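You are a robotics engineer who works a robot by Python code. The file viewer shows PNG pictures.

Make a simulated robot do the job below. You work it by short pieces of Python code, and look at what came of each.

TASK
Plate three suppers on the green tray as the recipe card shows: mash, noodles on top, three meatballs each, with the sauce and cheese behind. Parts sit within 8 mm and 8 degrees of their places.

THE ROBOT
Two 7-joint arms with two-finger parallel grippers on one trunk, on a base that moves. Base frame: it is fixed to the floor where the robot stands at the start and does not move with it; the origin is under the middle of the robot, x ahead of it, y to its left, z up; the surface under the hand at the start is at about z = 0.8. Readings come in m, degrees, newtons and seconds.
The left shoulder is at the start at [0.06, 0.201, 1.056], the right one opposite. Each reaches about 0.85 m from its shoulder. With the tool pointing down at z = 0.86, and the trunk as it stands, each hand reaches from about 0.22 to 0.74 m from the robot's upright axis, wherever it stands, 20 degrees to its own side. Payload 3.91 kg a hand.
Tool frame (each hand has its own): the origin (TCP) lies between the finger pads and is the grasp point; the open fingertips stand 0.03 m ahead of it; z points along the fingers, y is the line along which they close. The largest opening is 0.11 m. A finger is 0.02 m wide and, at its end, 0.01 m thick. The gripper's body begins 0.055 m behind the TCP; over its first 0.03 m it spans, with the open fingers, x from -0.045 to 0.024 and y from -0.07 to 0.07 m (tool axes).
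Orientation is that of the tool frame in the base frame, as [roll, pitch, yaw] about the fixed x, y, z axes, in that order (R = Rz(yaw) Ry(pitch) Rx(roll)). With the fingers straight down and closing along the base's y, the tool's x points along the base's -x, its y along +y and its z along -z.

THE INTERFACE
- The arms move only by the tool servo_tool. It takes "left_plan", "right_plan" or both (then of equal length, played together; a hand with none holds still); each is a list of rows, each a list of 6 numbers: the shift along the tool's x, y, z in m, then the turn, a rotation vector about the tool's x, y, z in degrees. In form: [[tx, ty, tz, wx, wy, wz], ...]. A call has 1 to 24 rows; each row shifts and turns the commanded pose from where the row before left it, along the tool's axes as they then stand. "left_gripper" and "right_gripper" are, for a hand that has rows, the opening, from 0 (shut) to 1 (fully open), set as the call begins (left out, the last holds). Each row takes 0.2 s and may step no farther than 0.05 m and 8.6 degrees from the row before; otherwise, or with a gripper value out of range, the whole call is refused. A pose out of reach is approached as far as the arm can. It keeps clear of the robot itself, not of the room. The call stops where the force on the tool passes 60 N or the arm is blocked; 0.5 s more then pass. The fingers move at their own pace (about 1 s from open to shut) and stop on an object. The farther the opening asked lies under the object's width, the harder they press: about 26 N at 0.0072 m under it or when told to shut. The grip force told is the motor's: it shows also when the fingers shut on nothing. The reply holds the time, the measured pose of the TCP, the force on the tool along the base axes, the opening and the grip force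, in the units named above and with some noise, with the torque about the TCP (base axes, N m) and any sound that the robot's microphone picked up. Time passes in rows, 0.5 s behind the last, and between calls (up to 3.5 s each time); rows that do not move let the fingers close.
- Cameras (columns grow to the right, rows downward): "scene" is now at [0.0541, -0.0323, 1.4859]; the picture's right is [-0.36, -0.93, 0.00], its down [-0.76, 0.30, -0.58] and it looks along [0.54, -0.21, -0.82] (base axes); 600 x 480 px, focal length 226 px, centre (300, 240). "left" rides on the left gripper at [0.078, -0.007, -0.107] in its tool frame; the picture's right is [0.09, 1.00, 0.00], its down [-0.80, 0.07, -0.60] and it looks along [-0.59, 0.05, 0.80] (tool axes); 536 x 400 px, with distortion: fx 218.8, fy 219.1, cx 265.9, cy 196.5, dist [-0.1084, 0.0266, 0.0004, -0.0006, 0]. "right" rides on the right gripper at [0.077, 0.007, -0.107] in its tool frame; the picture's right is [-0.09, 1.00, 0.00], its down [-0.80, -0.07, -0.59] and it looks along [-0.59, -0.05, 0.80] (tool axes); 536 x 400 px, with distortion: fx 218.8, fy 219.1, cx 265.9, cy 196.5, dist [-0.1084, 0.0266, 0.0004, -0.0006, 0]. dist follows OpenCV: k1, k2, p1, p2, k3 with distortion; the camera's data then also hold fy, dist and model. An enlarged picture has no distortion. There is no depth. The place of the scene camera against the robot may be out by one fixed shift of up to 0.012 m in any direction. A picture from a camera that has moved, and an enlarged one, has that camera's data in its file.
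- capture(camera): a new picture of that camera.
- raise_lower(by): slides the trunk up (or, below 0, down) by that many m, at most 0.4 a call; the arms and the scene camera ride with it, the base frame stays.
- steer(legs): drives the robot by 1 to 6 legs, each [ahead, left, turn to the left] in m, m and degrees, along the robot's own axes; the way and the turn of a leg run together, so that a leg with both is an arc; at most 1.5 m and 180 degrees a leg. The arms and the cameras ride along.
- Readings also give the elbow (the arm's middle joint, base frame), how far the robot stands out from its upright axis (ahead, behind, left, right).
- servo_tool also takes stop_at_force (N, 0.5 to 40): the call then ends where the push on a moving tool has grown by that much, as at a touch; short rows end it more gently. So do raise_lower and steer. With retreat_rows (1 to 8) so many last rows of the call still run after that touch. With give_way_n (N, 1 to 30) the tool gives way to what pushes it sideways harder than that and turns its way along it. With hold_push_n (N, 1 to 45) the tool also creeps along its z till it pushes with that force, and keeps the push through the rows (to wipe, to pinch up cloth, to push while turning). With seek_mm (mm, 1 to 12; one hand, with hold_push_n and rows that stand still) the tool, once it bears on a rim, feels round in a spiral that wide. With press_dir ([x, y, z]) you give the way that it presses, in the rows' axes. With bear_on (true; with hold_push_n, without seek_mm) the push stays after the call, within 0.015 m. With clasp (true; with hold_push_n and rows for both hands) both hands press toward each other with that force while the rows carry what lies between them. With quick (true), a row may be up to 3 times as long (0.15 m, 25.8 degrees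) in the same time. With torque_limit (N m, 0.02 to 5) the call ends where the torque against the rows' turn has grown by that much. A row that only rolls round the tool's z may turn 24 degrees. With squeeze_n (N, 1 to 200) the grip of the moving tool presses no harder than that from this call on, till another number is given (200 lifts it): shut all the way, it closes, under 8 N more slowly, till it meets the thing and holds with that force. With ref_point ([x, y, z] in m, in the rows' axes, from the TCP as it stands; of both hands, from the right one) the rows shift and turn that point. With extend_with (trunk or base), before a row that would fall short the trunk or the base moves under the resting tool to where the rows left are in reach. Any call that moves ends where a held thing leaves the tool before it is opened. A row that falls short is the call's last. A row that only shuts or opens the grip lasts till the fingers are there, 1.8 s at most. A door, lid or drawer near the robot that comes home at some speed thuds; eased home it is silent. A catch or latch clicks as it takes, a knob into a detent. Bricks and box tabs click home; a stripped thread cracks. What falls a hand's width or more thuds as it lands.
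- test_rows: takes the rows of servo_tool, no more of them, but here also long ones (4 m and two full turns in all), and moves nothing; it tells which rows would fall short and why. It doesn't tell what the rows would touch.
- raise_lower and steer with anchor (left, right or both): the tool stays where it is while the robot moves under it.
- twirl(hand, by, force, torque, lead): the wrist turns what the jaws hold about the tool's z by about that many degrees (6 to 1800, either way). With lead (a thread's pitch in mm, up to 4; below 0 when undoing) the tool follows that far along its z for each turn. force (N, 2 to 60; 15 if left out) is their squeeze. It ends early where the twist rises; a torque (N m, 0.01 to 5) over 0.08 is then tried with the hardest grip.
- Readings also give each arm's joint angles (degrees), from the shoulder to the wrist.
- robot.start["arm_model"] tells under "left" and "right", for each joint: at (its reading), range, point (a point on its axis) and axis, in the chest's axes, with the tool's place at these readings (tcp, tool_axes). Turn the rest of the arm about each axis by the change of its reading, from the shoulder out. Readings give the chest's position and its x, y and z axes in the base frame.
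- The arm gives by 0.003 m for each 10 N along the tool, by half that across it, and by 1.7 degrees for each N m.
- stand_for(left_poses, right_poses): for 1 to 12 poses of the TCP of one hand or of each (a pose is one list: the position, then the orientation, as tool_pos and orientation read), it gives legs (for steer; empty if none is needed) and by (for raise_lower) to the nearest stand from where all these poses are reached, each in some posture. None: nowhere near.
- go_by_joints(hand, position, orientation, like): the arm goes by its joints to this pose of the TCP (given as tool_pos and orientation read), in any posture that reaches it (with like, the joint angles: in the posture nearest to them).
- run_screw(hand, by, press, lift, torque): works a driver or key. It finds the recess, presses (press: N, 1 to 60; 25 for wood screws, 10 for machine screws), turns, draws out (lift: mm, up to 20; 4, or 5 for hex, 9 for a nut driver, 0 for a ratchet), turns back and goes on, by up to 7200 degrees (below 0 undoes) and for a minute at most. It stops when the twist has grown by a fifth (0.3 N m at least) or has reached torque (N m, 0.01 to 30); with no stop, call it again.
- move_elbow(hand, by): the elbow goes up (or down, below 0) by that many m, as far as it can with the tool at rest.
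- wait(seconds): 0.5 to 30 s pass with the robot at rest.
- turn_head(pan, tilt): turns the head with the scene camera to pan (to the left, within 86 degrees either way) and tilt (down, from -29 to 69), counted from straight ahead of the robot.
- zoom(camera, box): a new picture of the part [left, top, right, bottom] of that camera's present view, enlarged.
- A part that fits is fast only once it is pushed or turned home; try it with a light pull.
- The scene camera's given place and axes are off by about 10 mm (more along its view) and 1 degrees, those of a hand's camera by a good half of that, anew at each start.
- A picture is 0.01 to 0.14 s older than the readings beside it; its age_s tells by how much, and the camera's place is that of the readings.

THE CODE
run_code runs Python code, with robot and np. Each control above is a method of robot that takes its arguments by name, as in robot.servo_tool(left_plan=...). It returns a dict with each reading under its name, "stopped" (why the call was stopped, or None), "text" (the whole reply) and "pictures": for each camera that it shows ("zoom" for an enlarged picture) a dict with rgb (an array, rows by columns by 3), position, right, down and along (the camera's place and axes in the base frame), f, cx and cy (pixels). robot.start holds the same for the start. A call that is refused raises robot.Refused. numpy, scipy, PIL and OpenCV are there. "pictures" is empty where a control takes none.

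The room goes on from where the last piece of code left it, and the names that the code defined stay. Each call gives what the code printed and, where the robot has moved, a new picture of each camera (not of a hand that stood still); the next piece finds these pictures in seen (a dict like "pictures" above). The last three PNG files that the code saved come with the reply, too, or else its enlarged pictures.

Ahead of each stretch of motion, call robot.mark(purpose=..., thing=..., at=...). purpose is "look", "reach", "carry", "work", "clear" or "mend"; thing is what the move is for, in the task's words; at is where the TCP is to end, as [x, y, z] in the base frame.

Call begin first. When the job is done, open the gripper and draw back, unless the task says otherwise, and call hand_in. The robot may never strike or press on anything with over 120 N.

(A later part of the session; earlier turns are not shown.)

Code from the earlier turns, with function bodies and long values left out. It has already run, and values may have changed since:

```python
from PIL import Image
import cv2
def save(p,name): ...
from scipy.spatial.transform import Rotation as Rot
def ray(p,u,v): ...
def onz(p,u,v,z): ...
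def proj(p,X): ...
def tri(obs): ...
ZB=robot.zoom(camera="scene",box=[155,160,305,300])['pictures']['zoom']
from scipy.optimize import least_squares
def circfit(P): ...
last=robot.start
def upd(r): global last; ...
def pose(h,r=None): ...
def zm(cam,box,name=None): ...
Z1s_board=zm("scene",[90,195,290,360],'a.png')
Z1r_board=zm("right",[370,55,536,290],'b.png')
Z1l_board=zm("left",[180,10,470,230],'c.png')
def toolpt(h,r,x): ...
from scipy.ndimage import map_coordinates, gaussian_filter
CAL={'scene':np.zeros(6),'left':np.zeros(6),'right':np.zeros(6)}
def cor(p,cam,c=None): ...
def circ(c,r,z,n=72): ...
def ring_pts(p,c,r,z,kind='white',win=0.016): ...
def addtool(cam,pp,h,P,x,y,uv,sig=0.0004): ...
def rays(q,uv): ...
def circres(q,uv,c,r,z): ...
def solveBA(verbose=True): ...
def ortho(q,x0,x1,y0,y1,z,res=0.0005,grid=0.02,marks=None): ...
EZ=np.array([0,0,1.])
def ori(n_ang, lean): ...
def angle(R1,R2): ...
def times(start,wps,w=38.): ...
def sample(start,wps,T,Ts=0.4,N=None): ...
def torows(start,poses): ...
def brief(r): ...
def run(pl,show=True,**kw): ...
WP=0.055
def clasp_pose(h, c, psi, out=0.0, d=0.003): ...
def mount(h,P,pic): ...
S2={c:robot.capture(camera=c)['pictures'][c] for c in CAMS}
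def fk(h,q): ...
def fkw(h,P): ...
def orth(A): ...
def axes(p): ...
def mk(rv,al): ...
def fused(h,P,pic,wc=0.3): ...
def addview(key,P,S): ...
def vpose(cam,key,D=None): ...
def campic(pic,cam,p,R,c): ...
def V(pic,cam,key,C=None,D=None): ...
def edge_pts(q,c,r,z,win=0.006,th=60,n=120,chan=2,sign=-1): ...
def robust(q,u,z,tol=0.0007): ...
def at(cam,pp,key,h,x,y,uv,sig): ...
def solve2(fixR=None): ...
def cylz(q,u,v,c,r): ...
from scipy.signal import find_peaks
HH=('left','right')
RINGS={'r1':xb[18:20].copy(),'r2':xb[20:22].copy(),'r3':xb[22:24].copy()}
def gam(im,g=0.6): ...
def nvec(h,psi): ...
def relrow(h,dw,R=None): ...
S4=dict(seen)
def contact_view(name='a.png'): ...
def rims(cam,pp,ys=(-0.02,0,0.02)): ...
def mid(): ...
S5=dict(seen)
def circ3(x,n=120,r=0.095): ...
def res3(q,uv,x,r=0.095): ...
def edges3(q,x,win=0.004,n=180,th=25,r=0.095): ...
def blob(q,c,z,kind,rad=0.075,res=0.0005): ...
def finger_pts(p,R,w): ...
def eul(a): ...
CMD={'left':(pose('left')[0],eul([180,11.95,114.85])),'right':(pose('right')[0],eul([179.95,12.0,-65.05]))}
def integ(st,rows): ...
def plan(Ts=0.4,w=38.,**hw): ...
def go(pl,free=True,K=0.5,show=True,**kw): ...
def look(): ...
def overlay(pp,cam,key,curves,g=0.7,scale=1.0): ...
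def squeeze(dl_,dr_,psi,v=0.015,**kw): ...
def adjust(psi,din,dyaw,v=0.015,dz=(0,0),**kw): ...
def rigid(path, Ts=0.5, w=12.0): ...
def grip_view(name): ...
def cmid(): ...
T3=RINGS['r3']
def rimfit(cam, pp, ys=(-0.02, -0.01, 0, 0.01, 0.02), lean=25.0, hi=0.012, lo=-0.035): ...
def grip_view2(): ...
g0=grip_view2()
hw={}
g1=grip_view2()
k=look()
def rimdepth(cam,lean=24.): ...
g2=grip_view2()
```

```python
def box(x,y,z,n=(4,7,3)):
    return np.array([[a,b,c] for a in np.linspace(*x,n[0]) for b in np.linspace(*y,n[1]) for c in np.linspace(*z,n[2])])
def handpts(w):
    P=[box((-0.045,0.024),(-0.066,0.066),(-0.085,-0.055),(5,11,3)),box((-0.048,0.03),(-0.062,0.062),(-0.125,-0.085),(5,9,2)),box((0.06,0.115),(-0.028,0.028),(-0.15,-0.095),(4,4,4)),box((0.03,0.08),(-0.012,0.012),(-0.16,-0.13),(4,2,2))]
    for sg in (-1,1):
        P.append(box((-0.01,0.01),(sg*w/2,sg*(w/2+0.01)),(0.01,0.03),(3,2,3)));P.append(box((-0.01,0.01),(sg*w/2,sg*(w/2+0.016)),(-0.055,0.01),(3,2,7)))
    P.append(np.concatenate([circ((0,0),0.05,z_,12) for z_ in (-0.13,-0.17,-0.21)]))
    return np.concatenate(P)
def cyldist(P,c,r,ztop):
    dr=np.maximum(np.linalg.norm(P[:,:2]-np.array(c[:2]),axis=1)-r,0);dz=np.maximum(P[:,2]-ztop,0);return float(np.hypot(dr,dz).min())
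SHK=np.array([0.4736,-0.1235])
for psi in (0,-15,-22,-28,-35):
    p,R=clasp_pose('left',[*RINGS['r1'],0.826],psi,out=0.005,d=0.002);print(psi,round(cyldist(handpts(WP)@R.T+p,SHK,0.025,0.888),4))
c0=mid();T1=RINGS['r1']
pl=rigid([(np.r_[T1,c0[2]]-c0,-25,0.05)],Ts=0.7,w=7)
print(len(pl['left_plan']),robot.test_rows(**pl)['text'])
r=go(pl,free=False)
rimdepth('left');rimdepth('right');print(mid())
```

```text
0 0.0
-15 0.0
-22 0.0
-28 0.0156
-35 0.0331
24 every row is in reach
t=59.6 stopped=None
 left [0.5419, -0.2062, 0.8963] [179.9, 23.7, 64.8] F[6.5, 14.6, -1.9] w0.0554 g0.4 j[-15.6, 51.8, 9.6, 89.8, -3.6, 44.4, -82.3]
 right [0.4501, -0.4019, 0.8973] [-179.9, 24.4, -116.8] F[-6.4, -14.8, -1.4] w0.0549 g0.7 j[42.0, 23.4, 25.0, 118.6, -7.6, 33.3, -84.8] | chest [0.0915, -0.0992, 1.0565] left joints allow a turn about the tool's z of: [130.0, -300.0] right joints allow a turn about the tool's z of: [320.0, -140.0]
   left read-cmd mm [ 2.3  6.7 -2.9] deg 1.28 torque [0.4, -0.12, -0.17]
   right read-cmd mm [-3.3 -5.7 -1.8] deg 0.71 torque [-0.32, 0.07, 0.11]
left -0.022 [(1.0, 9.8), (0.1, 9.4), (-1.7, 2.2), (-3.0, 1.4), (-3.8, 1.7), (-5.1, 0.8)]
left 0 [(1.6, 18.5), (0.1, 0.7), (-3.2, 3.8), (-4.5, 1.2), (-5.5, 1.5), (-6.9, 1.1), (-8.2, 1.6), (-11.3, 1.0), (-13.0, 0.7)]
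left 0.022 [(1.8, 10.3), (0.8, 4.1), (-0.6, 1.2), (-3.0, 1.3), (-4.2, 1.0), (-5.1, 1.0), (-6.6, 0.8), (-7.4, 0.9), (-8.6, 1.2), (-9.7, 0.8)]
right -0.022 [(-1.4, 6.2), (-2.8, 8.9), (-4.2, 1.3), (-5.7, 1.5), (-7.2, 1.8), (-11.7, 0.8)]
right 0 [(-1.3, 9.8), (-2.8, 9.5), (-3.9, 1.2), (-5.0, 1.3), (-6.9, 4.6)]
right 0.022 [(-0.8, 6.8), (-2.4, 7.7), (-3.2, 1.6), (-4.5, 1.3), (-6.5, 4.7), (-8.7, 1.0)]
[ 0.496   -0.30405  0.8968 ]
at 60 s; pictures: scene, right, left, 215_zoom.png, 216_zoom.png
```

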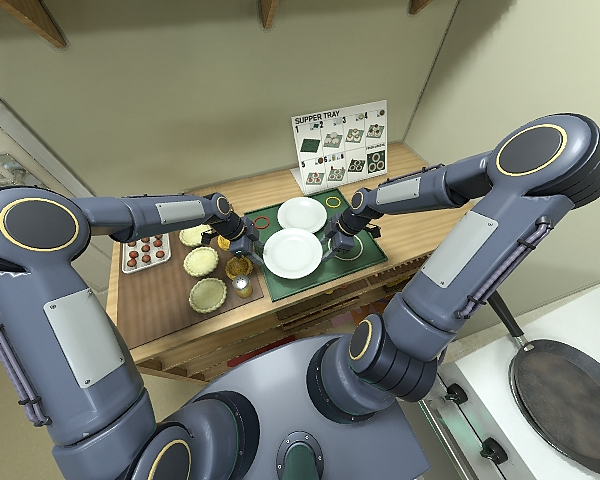

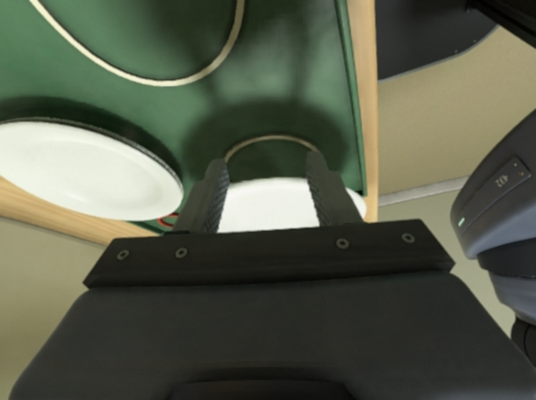

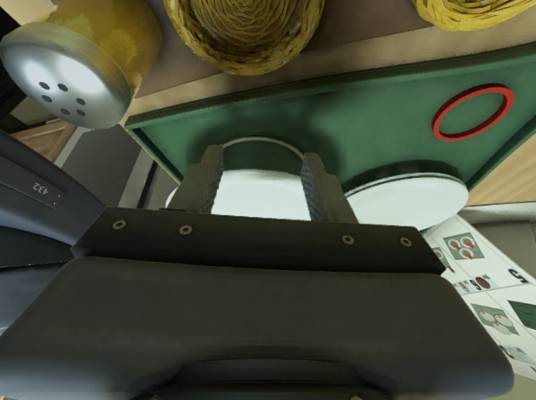

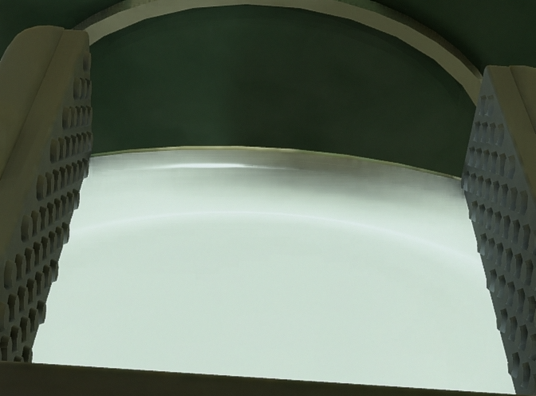

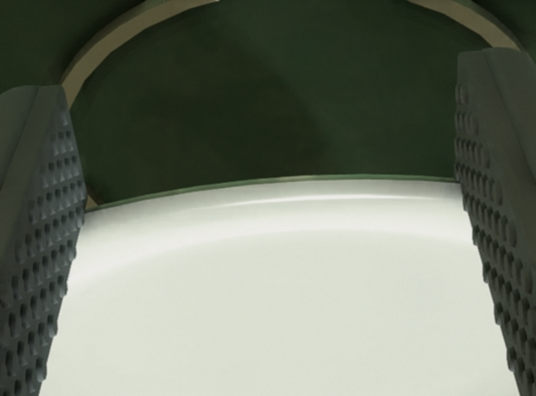

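```python
k=look();m=mid();za=0.837+(m[2]-0.859)
cv=[circ(T1,0.0578,0.8072,240),circ(m,0.095,za+0.001,240),circ(T1,0.0618,0.8072,240)]
Image.fromarray(np.vstack([overlay(zm('left',[200,122,320,182]),'left',k,cv,0.5,1.6)[60:520],overlay(zm('right',[210,122,330,190]),'right',k,cv,0.5,1.6)[60:520]])).save('a.png')
pp=zm('scene',[245,185,375,300]);q=V(pp,'scene',k)
u,cf=robust(q,edge_pts(q,m[:2],0.095,za+0.001,win=0.006,n=180),za+0.001);print(cf,T1,m,(vpose('left',k)[0]+vpose('right',k)[0])/2)
cv=[circ(RINGS['r2'],0.0596,0.8072,60),circ(m,0.095,za+0.001,90),circ(T3,0.095,0.832,90)]
Image.fromarray(overlay(pp,'scene',k,cv,1,1.5)).save('b.png')
```

```text
(array([ 0.49897938, -0.30522357]), np.float64(0.09484946499092685), np.float64(0.0004073372592710659)) [ 0.49593573 -0.30538972] [ 0.496   -0.30405  0.8968 ] [ 0.49605151 -0.30405038  0.89692684]
at 60 s; pictures: a.png, b.png
```

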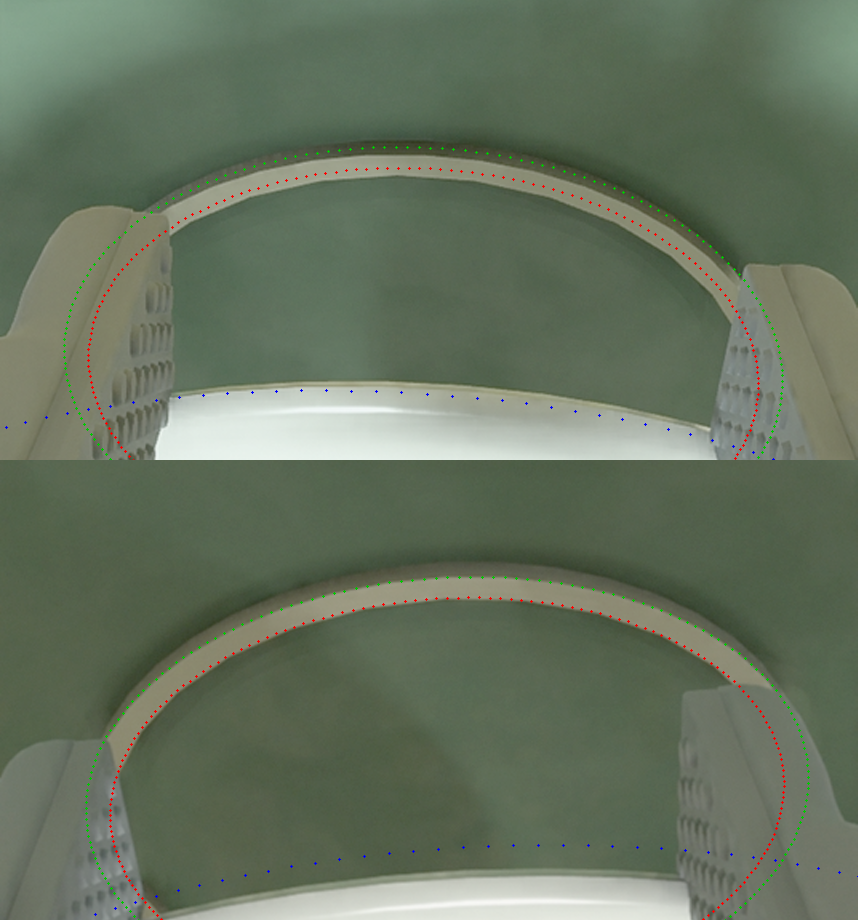

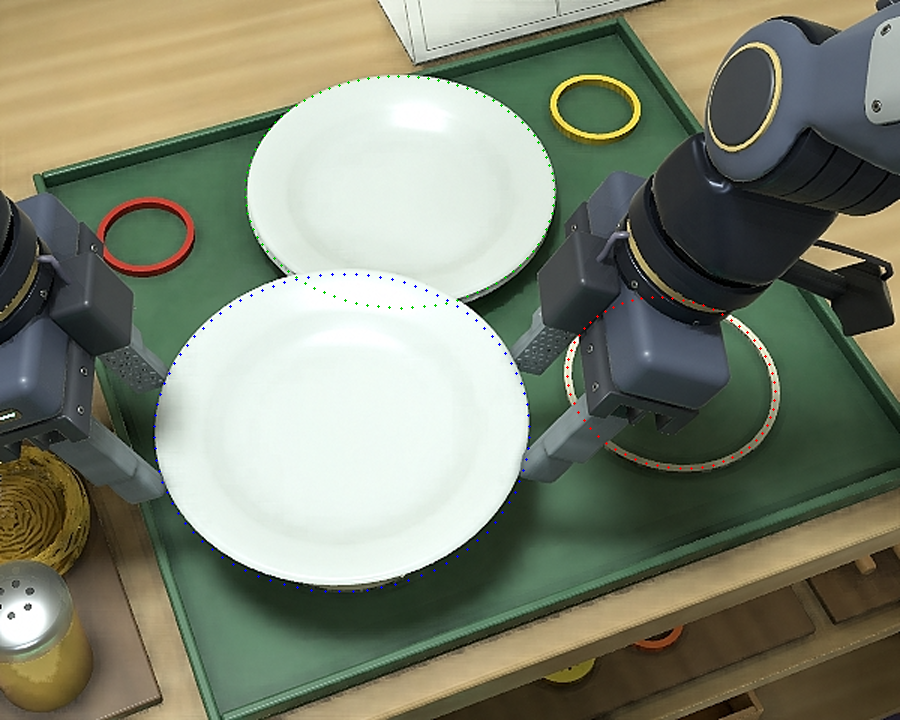

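```python
pl=rigid([([-0.002,-0.0012,-0.03],-8,0.04),([-0.002,-0.0012,-0.044],-8,0.03),([-0.002,-0.0012,-0.0535],-8,0.015)],Ts=0.4,w=10)
r=go(pl,free=False);print(mid())
```

```text
t=62.3 stopped=None
 left [0.5541, -0.2131, 0.8479] [179.8, 23.6, 56.8] F[8.5, 15.0, 1.1] w0.0554 g0.8 j[-13.5, 60.7, 10.9, 83.2, -6.7, 45.8, -90.0]
 right [0.4359, -0.3965, 0.8452] [179.8, 24.1, -124.9] F[-8.7, -14.2, -1.4] w0.0554 g0.8 j[40.2, 29.4, 18.7, 124.2, -9.8, 18.5, -79.4] | chest [0.0914, -0.0992, 1.0566] left joints allow a turn about the tool's z of: [110.0, -310.0] right joints allow a turn about the tool's z of: [320.0, -150.0]
   left read-cmd mm [4.1 7.8 2.2] deg 1.4 torque [0.35, -0.12, -0.09]
   right read-cmd mm [-3.2 -6.  -0.4] deg 1.01 torque [-0.28, 0.14, 0.05]
[ 0.495   -0.3048   0.84655]
at 62 s; pictures: scene, right, left
```

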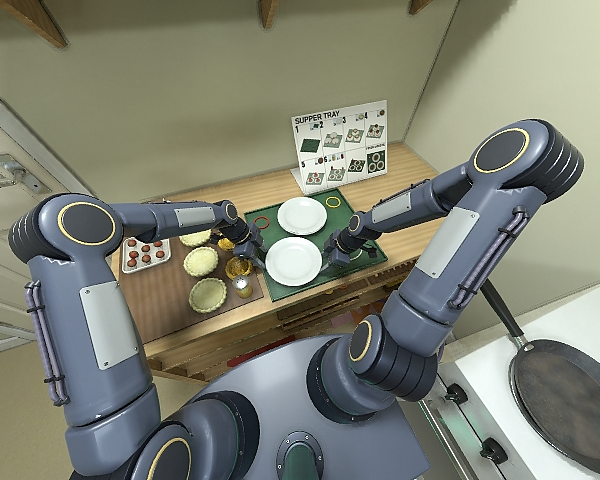

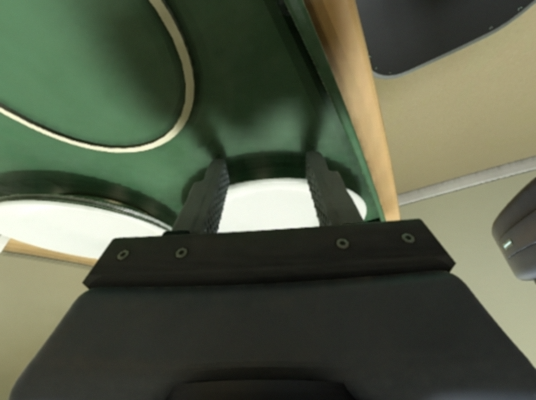

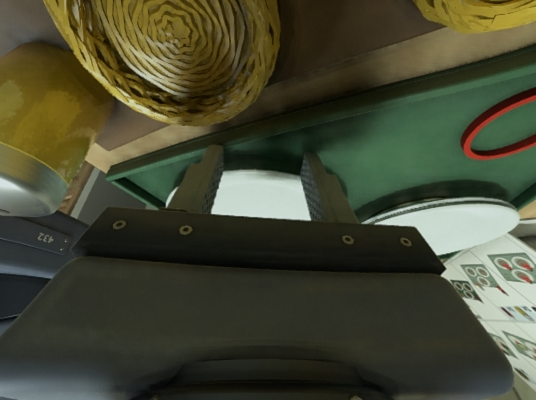

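```python
SC=np.array([0.6575,-0.428,0.8328])
hw={}
for h in HH:
    p,R=CMD[h];n=nvec(h,-33);p1=p+0.016*n;t=clasp_pose(h,SC,0,out=0.004,d=0.003)
    Q=Rot.from_euler('z',-0.8,degrees=True).as_matrix();t=(t[0],Q@t[1])
    hw[h]=[(p1,R,0.03),(p1+0.028*EZ+0.006*n,R,0.07),(t[0]-0.03*t[1][:,2],t[1],0.12 if h=='right' else 0.07),(*t,0.04)]
    print(h,t[0])
# the same timing for both hands
def plan2(hw,durs,Ts=0.4):
    T=np.r_[0,np.cumsum(durs)];N=int(np.ceil((T[-1]+Ts)/0.2-1e-6))
    return {h+'_plan':torows(CMD[h],sample(CMD[h],hw[h],T,Ts,N)) for h in hw}
pl=plan2(hw,[0.7,0.45,1.9,0.75]);print(len(pl['left_plan']),robot.test_rows(**pl)['text'])
robot.mark(purpose="reach",thing="second plate",at=[float(a) for a in t[0]])
r=go(pl)
k=look()
print([vpose(h,k)[0].round(4) for h in HH])
for h,j in (('left',[-23.4,73.2,3.0,55.5,0.4,46.7,-59.8]),('right',[30.0,67.2,22.7,35.0,-17.2,84.4,-114.1])):
    print(h,'fk now - fk before',((fk(h,last[h+'_joint angles'])[0]-fk(h,j)[0])*1000).round(1))
rimdepth('left',25);rimdepth('right',25)
pp=zm('scene',[245,185,375,300]);q=V(pp,'scene',k)
u,cf=robust(q,edge_pts(q,T1,0.095,0.8265,win=0.006,n=180),0.8265);print(cf,T1)
Image.fromarray(overlay(pp,'scene',k,[circ(RINGS['r2'],0.0596,0.8072,60),circ(T1,0.095,0.8265,90),circ(T3,0.095,0.832,90)],1,1.5)).save('b.png')
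```

```text
left [ 0.6575     -0.31259356  0.85304413]
right [ 0.6575     -0.54340644  0.85304413]
21 every row is in reach
t=66.9 stopped=None
 left [0.6595, -0.3124, 0.8523] [179.9, 25.0, 89.1] F[0.2, 0.0, -0.1] w0.0552 g0.0 j[-22.9, 74.3, 3.8, 54.4, -0.5, 46.9, -60.5]
 right [0.6567, -0.5422, 0.8519] [179.7, 25.4, -90.9] F[0.1, -0.5, -0.5] w0.0547 g0.0 j[30.9, 67.3, 24.6, 36.2, -19.0, 83.4, -112.5] | chest [0.0925, -0.1012, 1.0562] left joints allow a turn about the tool's z of: [130.0, -260.0] right joints allow a turn about the tool's z of: [300.0, -60.0]
   left read-cmd mm [ 2.   0.2 -0.7] deg 0.11 torque [0.01, 0.04, -0.01]
   right read-cmd mm [-0.8  1.2 -1.1] deg 0.48 torque [0.01, 0.0, 0.01]
[array([ 0.6592, -0.3125,  0.8526]), array([ 0.6562, -0.5419,  0.8523])]
left fk now - fk before [ 1.7 -1.5 -5.9]
right fk now - fk before [-1.5  0.5 -5. ]
left -0.022 [(24.8, 0.9), (3.2, 5.7), (2.4, 18.4), (0.1, 1.9), (-5.7, 5.7), (-7.0, 14.4), (-8.2, 1.0), (-9.9, 1.8), (-11.9, 1.2)]
left 0 [(3.8, 4.7), (2.8, 10.7), (0.3, 1.0), (-5.3, 3.5), (-6.4, 7.8), (-7.7, 1.1), (-8.5, 0.9), (-9.9, 1.8), (-11.4, 1.4), (-12.8, 0.9)]
left 0.022 [(4.0, 2.2), (3.2, 8.4), (-4.6, 4.1), (-5.8, 6.9), (-7.8, 1.2), (-10.2, 1.6), (-13.8, 1.4)]
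right -0.022 [(4.4, 4.9), (3.3, 1.0), (-2.8, 5.9), (-4.3, 8.4), (-6.2, 1.7), (-7.3, 1.4), (-9.1, 2.1), (-10.6, 1.0)]
right 0 [(4.6, 3.1), (3.6, 3.6), (-3.0, 4.4), (-4.4, 10.0), (-5.6, 1.3), (-7.3, 1.9), (-8.7, 6.9), (-10.5, 1.0), (-13.5, 0.8)]
right 0.022 [(3.2, 0.7), (-3.2, 4.6), (-4.6, 9.3), (-6.3, 1.4), (-7.4, 1.7), (-8.9, 7.4), (-11.0, 0.8)]
(array([ 0.49514068, -0.30677371]), np.float64(0.09478467276957218), np.float64(0.00018293319816554594)) [ 0.49593573 -0.30538972]
at 67 s; pictures: scene, right, left, b.png
```

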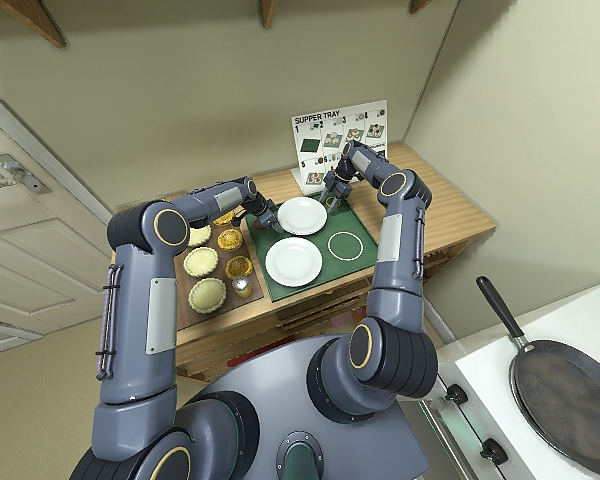

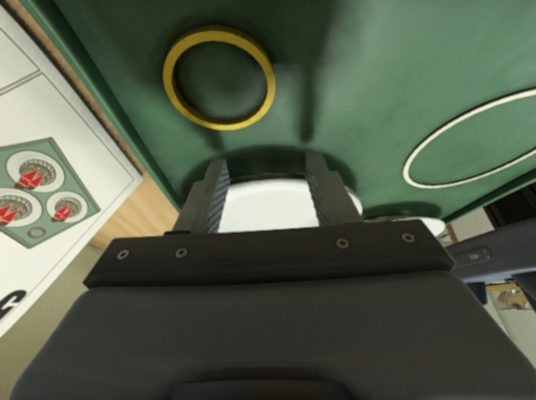

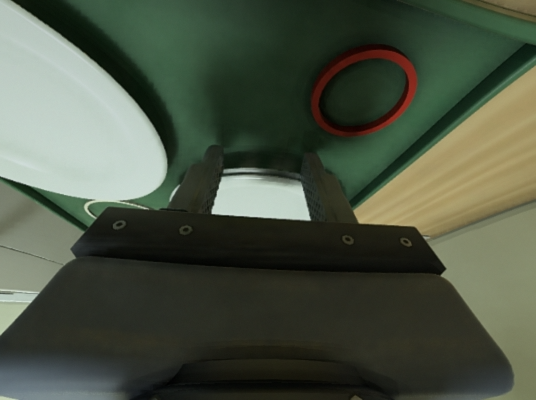

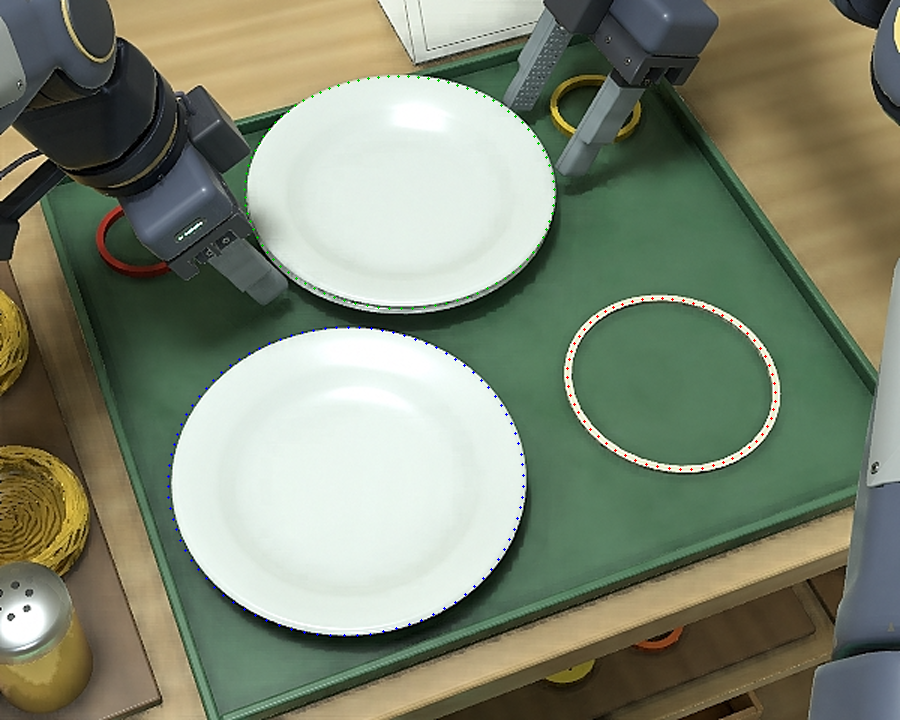

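```python
hw={}
for h,gap,dz,dx in (('left',0.005,0.0008,-0.001),('right',0.0035,0.0002,0.0005)):
    p,R=CMD[h];n=nvec(h,0);d=np.array([dx,0,dz]);hw[h]=[(p-gap*n+d,R,gap/0.3),(p-(gap+0.0085)*n+d,R,0.016)]
r=go(plan(Ts=0.2,**hw),free=False)
rimdepth('left');rimdepth('right')
g1=grip_view2();Image.fromarray(cv2.resize(g1[60:300],None,fx=1.5,fy=1.5)).save('a.png')
```

```text
t=68.4 stopped=None
 left [0.6573, -0.3208, 0.8529] [-180.0, 24.1, 89.4] F[-1.0, 15.0, 1.0] w0.0552 g0.1 j[-24.2, 75.3, 3.2, 52.5, -0.8, 48.2, -58.9]
 right [0.6565, -0.5398, 0.8515] [-179.9, 24.0, -91.7] F[1.8, -12.9, -0.7] w0.0551 g1.6 j[30.9, 65.9, 24.3, 39.3, -19.4, 80.6, -110.8] | chest [0.0924, -0.1012, 1.0563] left joints allow a turn about the tool's z of: [130.0, -250.0] right joints allow a turn about the tool's z of: [300.0, -70.0]
   left read-cmd mm [-0.2  5.2 -0.6] deg 0.93 torque [0.26, 0.04, 0.11]
   right read-cmd mm [-1.1 -9.  -1.2] deg 1.48 torque [-0.3, -0.02, -0.43]
left -0.022 [(8.9, 12.2), (8.0, 1.2), (7.1, 1.6), (6.1, 1.9), (0.4, 6.7), (-0.6, 11.6), (-3.2, 2.8), (-5.3, 1.9), (-6.4, 0.9)]
left 0 [(10.3, 5.9), (3.5, 0.8), (1.1, 5.1), (0.1, 4.8), (-2.4, 0.8), (-3.9, 1.4), (-4.7, 1.1), (-5.8, 1.1), (-7.1, 0.8), (-7.9, 1.1), (-9.0, 1.6), (-9.8, 1.5), (-10.9, 1.2), (-11.8, 1.0)]
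left 0.022 [(10.6, 2.7), (9.7, 2.5), (3.8, 0.8), (1.8, 5.1), (0.8, 2.8), (-3.5, 1.5), (-4.6, 0.9), (-5.7, 0.9), (-6.5, 0.8), (-8.2, 1.7), (-9.7, 1.4), (-10.6, 1.1), (-11.6, 1.0), (-12.6, 0.9)]
right -0.022 [(6.0, 4.4), (5.0, 0.8), (-0.1, 6.6), (-1.2, 7.2), (-2.3, 2.1), (-3.7, 1.5), (-4.8, 1.2), (-5.8, 2.1)]
right 0 [(6.7, 3.2), (5.6, 3.1), (0.0, 5.7), (-1.0, 10.2), (-2.6, 1.8), (-5.6, 7.1), (-7.5, 0.7)]
right 0.022 [(6.8, 1.4), (0.2, 5.9), (-1.1, 8.6), (-2.6, 1.6), (-3.7, 0.8), (-5.4, 9.9), (-7.3, 1.1)]
at 68 s; pictures: scene, right, left, a.png
```

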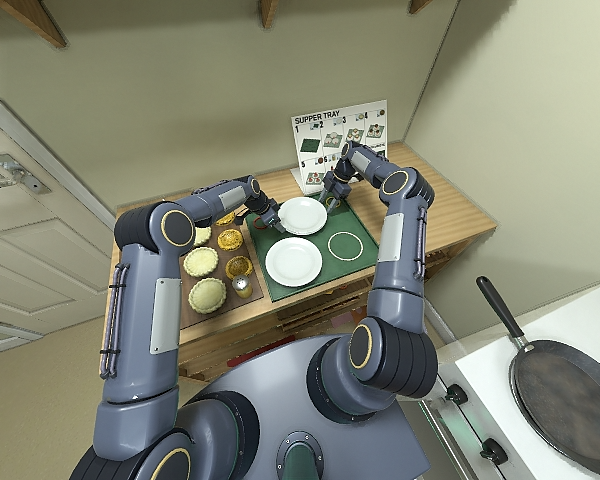

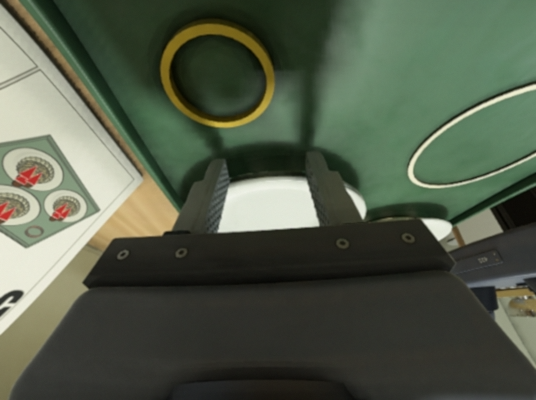

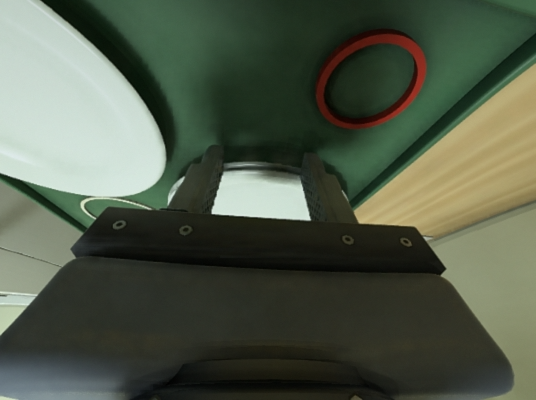

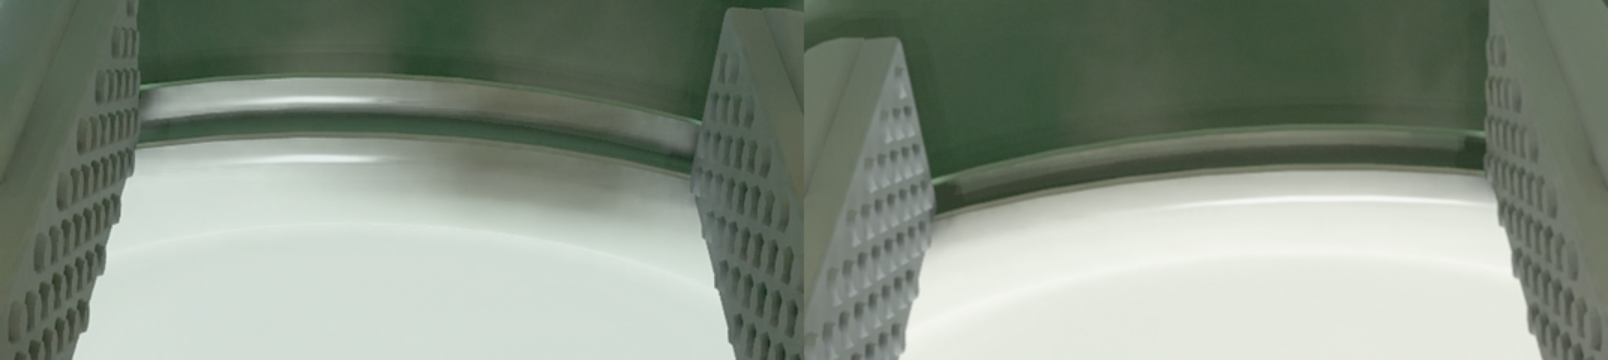

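```python
hw={}
for h,a in (('left',0.2),('right',-1.3)):
    p,R=CMD[h];n=nvec(h,0);Q=Rot.from_euler('z',a,degrees=True).as_matrix();cp=p+R@np.array([-0.01,0,0.028]);p2=cp+Q@(p-cp)-0.001*n
    hw[h]=[(p2,Q@R,0),(p2+0.04*EZ,Q@R,0)]
robot.mark(purpose="carry",thing="second plate",at=[float(a) for a in clasp_pose('right',[*RINGS['r2'],0.826],36,d=0.003)[0]])
r=go(plan2(hw,[0.4,1.2]),free=False)
rimdepth('left');rimdepth('right')
c0=mid();T2=RINGS['r2']
pl=rigid([(np.r_[(T2+c0[:2])/2,c0[2]]-c0,14,0.05),(np.r_[T2,c0[2]]-c0,36,0.05)],Ts=0.6,w=10.2)
print(len(pl['left_plan']),robot.test_rows(**{k_:v[:24] for k_,v in pl.items()})['text'])
```

```text
t=70.6 stopped=None
 left [0.6575, -0.3208, 0.8914] [179.9, 23.8, 89.4] F[0.3, 16.0, -1.0] w0.0552 g0.0 j[-26.4, 71.7, 1.3, 52.3, 1.0, 51.9, -58.2]
 right [0.6563, -0.5391, 0.8919] [-179.8, 24.0, -92.3] F[0.5, -15.4, -1.1] w0.0552 g0.2 j[30.0, 62.0, 24.6, 39.9, -18.6, 83.5, -109.0] | chest [0.0926, -0.1013, 1.056] left joints allow a turn about the tool's z of: [130.0, -250.0] right joints allow a turn about the tool's z of: [300.0, -70.0]
   left read-cmd mm [ 0.1  6.2 -2.1] deg 1.2 torque [0.35, 0.05, -0.15]
   right read-cmd mm [-0.8 -9.3 -0.8] deg 1.19 torque [-0.33, -0.04, 0.15]
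left -0.022 [(0.6, 2.4), (-0.4, 9.8), (-3.2, 2.8), (-5.6, 1.3)]
left 0 [(1.4, 7.7), (-2.4, 0.8), (-3.9, 1.1), (-4.7, 0.9), (-5.8, 0.9), (-7.9, 1.2), (-9.3, 1.4), (-11.8, 0.9), (-12.9, 0.8)]
left 0.022 [(1.8, 4.9), (-3.5, 1.3), (-6.1, 0.8), (-7.4, 1.4), (-8.5, 1.9), (-9.7, 1.1), (-11.5, 1.0), (-12.4, 0.9), (-13.2, 0.9)]
right -0.022 [(-0.4, 5.0), (-1.7, 5.3), (-3.6, 1.7), (-5.1, 1.3), (-6.4, 2.2)]
right 0 [(0.1, 6.1), (-1.3, 5.6), (-2.6, 1.8), (-3.7, 1.0), (-5.6, 7.0), (-7.5, 0.8)]
right 0.022 [(0.5, 1.6), (-0.8, 6.1), (-2.1, 1.8), (-5.1, 10.0), (-7.3, 1.1), (-9.9, 1.0)]
24 every row is in reach
at 71 s; pictures: scene, right, left, 242_zoom.png, 243_zoom.png
```

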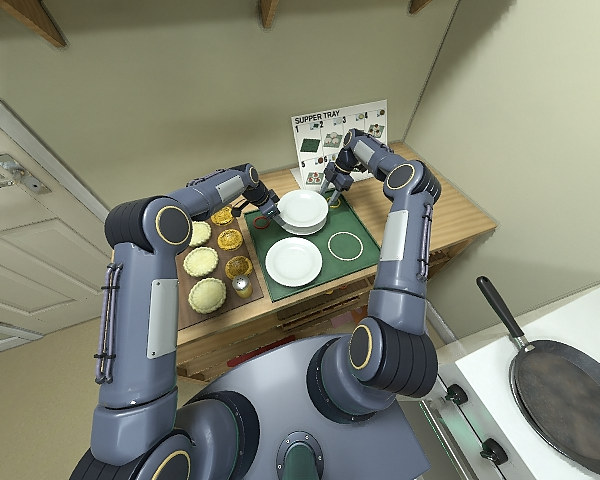

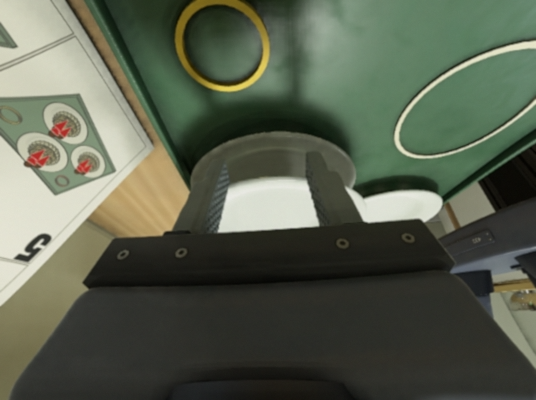

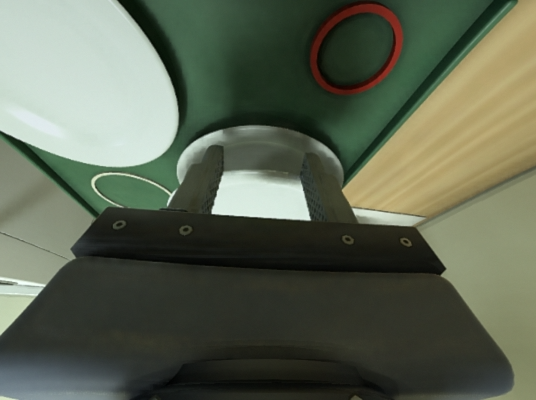

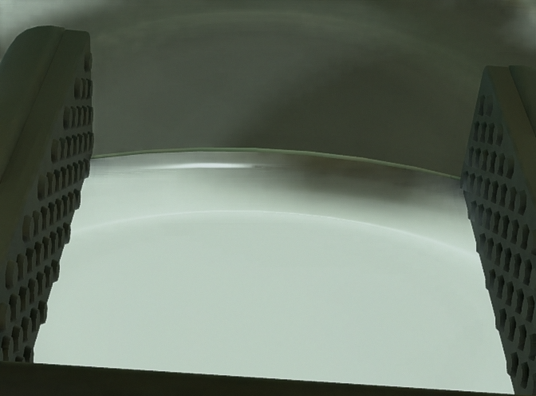

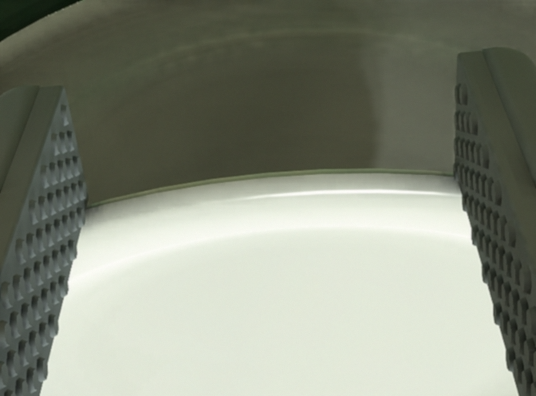

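```python
r=go(pl,free=False)
rimdepth('left');rimdepth('right')
k=look();m=mid();za=0.838+(m[2]-0.859)
cv=[circ(T2,0.0578,0.8072,240),circ(m,0.095,za,240),circ(T2,0.0618,0.8072,240)]
Image.fromarray(np.vstack([overlay(zm('left',[200,122,320,182]),'left',k,cv,0.5,1.6)[60:520],overlay(zm('right',[210,122,330,190]),'right',k,cv,0.5,1.6)[60:520]])).save('a.png')
pp=zm('scene',[260,180,400,300]);q=V(pp,'scene',k)
Image.fromarray(overlay(pp,'scene',k,[circ(m,0.095,za,90),circ(T1,0.095,0.8265,90),circ(T3,0.095,0.8265,90)],1,1.5)).save('b.png')
print(T2,m,(vpose('left',k)[0]+vpose('right',k)[0])/2)
```

```text
t=75.8 stopped=None
 left [0.4069, -0.4149, 0.8874] [179.9, 23.4, 125.4] F[-10.2, 14.5, -2.7] w0.0555 g0.9 j[-74.0, 66.7, -22.1, 85.7, 11.9, 25.1, 4.6]
 right [0.5346, -0.5904, 0.8936] [179.9, 23.9, -56.2] F[10.3, -15.6, 0.3] w0.0553 g1.4 j[40.3, 52.4, 26.2, 56.3, -27.4, 89.3, -145.0] | chest [0.0922, -0.1026, 1.0559] left joints allow a turn about the tool's z of: [230.0, -200.0] right joints allow a turn about the tool's z of: [340.0, -30.0]
   left read-cmd mm [-5.4  4.7 -6.1] deg 1.6 torque [0.34, 0.2, 0.1]
   right read-cmd mm [ 3.3 -6.6  0.9] deg 1.22 torque [-0.27, -0.17, 0.02]
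left -0.022 [(24.5, 7.7), (19.9, 0.8), (0.3, 8.4), (-4.8, 0.8), (-5.9, 0.8), (-7.0, 1.0), (-9.4, 1.4), (-11.4, 1.4), (-12.5, 1.1)]
left 0 [(1.6, 8.8), (0.6, 4.6), (-0.4, 1.3), (-1.7, 1.2), (-2.9, 1.7), (-6.6, 1.0), (-8.2, 0.8), (-9.1, 0.8)]
left 0.022 [(22.3, 1.2), (20.7, 7.3), (14.0, 0.7), (1.3, 8.8), (-0.5, 1.3), (-2.2, 5.9)]
right -0.022 [(-2.4, 5.9), (-4.0, 6.4), (-5.9, 1.3), (-8.1, 6.5), (-10.2, 0.9), (-13.0, 0.8)]
right 0 [(-2.1, 9.3), (-4.0, 5.0), (-6.7, 1.3), (-8.1, 6.4), (-11.3, 1.2), (-13.1, 0.9)]
right 0.022 [(-1.6, 11.0), (-3.2, 3.0), (-5.4, 1.6), (-8.2, 1.8), (-12.3, 1.1)]
[ 0.47140204 -0.5032471 ] [ 0.47075 -0.50265  0.8905 ] [ 0.47054351 -0.50222371  0.89066639]
at 76 s; pictures: scene, right, left, a.png, b.png
```

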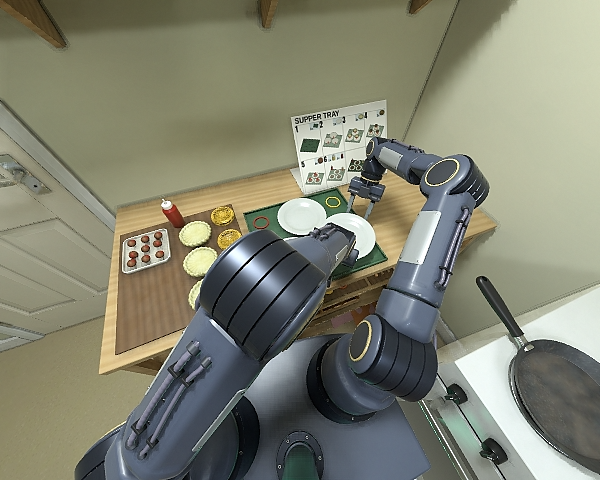

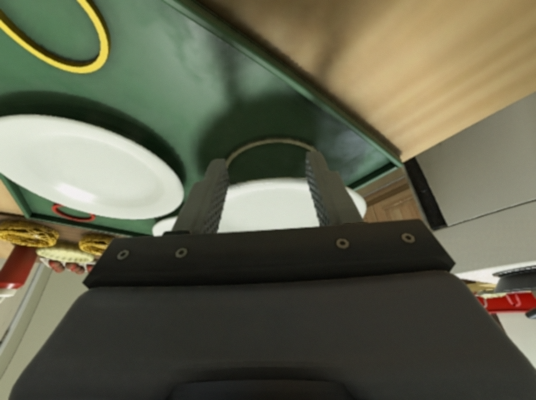

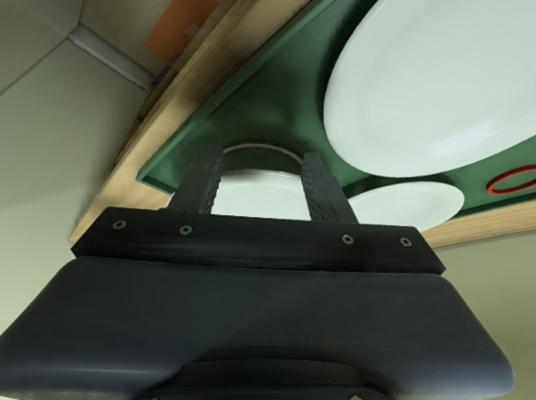

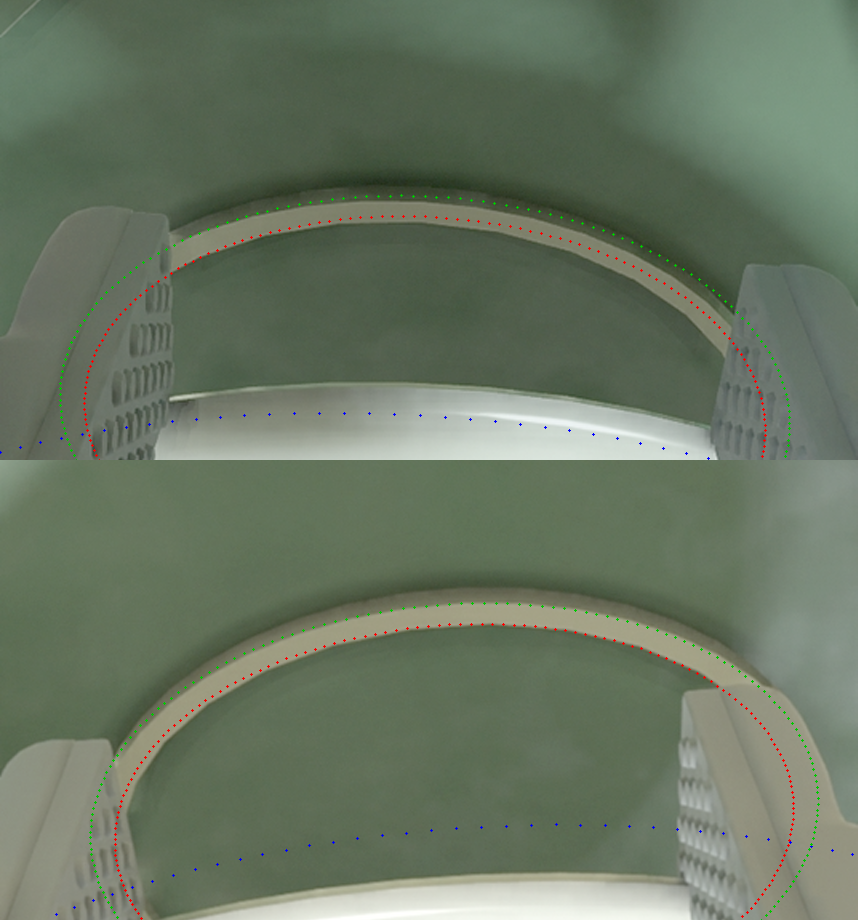

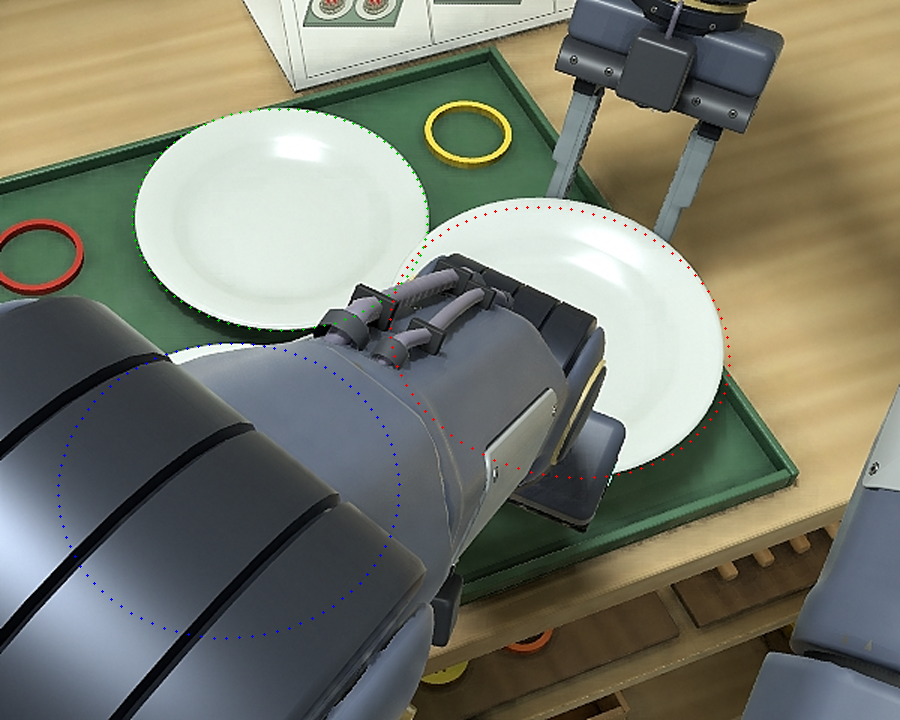

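```python
def sil_pts(cam,key):
    pp=zm(cam,[205,150,315,210] if cam=='left' else [212,152,322,212])
    q=campic(pp,cam,np.zeros(3),np.eye(3),CAL[cam]);g=gaussian_filter(pp['rgb'].astype(float).mean(2),0.8)
    l=np.radians(24);xh=np.array([np.cos(l),0,-np.sin(l)]);w2=last[cam+'_width']/2;s_=np.arange(0.004,-0.006,-0.0001);out=[]
    for y in np.linspace(-0.022,0.022,12):
        sag=np.sqrt(0.095**2-y*y)-np.sqrt(0.095**2-w2*w2)
        uv=proj(q,np.array([-0.01,y,0.03])+np.outer(s_+sag,xh));v=np.gradient(map_coordinates(g,[uv[:,1],uv[:,0]],order=1));pk=find_peaks(v,height=3)[0]
        if len(pk): out.append(uv[pk[0]])
    return V(pp,cam,key),np.array(out)
obs=[sil_pts(h,k) for h in HH]
x=np.r_[m[:2],za,0,0];u=edges3(q,x,0.007,th=40)
def f(x):
    xs=x.copy();xs[2]-=0.001
    return np.r_[res3(q,u,x),np.concatenate([res3(a,b,xs) for a,b in obs])]
so=least_squares(f,x,loss='cauchy',f_scale=0.0005);xB=so.x
print(xB.round(4),np.degrees(xB[3:]).round(2),len(u),np.median(np.abs(so.fun)))
Image.fromarray(overlay(pp,'scene',k,[circ3(xB)],1,1.5)).save('b.png')
```

```text
[ 0.4739 -0.5002  0.8711 -0.0424 -0.0268] [-2.43 -1.53] 100 0.00019202384807710804
at 76 s; pictures: b.png
```

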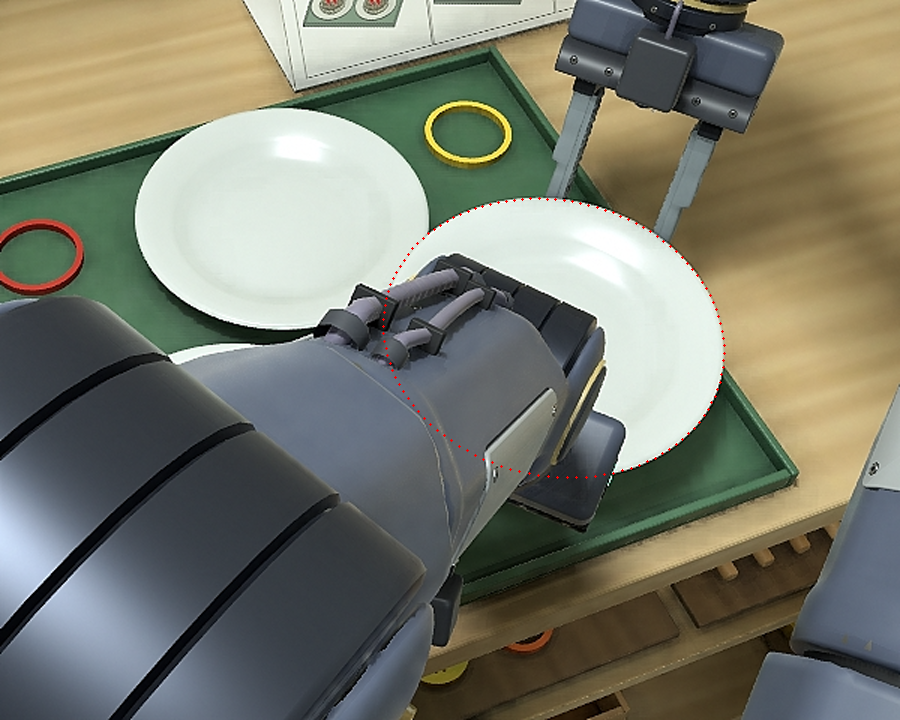

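```python
hw={}
for h,dt in (('left',0.0042),('right',-0.0042)):
    p,R=CMD[h];d=np.array([-0.0025,-0.003,dt])
    hw[h]=[(p+d-0.028*EZ,R,0),(p+d-0.039*EZ,R,0),(p+d-0.0475*EZ,R,0)]
r=go(plan2(hw,[0.9,0.4,0.6]),free=False);print(mid())
```

```text
t=78.6 stopped=None
 left [0.4043, -0.4156, 0.8472] [179.9, 23.5, 125.5] F[-10.0, 14.9, 0.1] w0.0555 g0.8 j[-73.0, 71.5, -20.7, 85.4, 12.4, 20.3, 5.0]
 right [0.5315, -0.594, 0.844] [179.9, 23.9, -56.3] F[9.5, -13.6, 0.6] w0.0553 g1.1 j[41.5, 57.0, 25.0, 56.3, -28.7, 84.5, -146.1] | chest [0.092, -0.1025, 1.0559] left joints allow a turn about the tool's z of: [230.0, -200.0] right joints allow a turn about the tool's z of: [350.0, -30.0]
   left read-cmd mm [-5.5  7.  -3. ] deg 1.51 torque [0.28, 0.25, 0.1]
   right read-cmd mm [ 2.7 -7.2  3. ] deg 1.23 torque [-0.28, -0.1, 0.05]
[ 0.4679 -0.5048  0.8456]
at 79 s; pictures: scene, right, left
```

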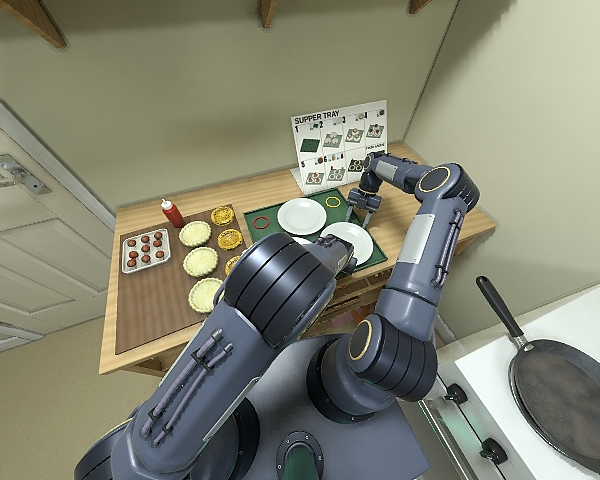

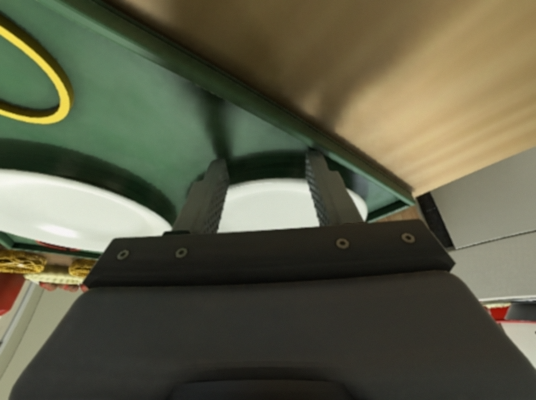

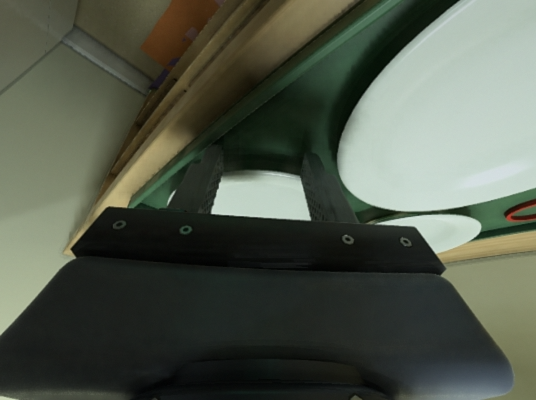

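```python
k=look()
pp=zm('scene',[150,190,210,238],'a.png');ZS_b=pp;kb=k
print(tri([(V(ZB,'scene',0),247,27),(V(Z1r_board,'right',1),421,379),(V(S5['right'],'right',5),16,332)]))
Image.fromarray(np.hstack([gam(ortho(V(p_,c_,k_),0.57,0.71,-0.10,0.04,0.815,0.0004,grid=0),1.2) for p_,c_,k_ in ((Z1l_board,'left',1),(Z1s_board,'scene',1),(S4['right'],'right',4),(S2['right'],'right',2))])).save('b.png')
```

```text
(array([0.85774755, 0.00390774, 0.93781821]), [0.0008, 0.0016, 0.0012])
at 79 s; pictures: a.png, b.png
```

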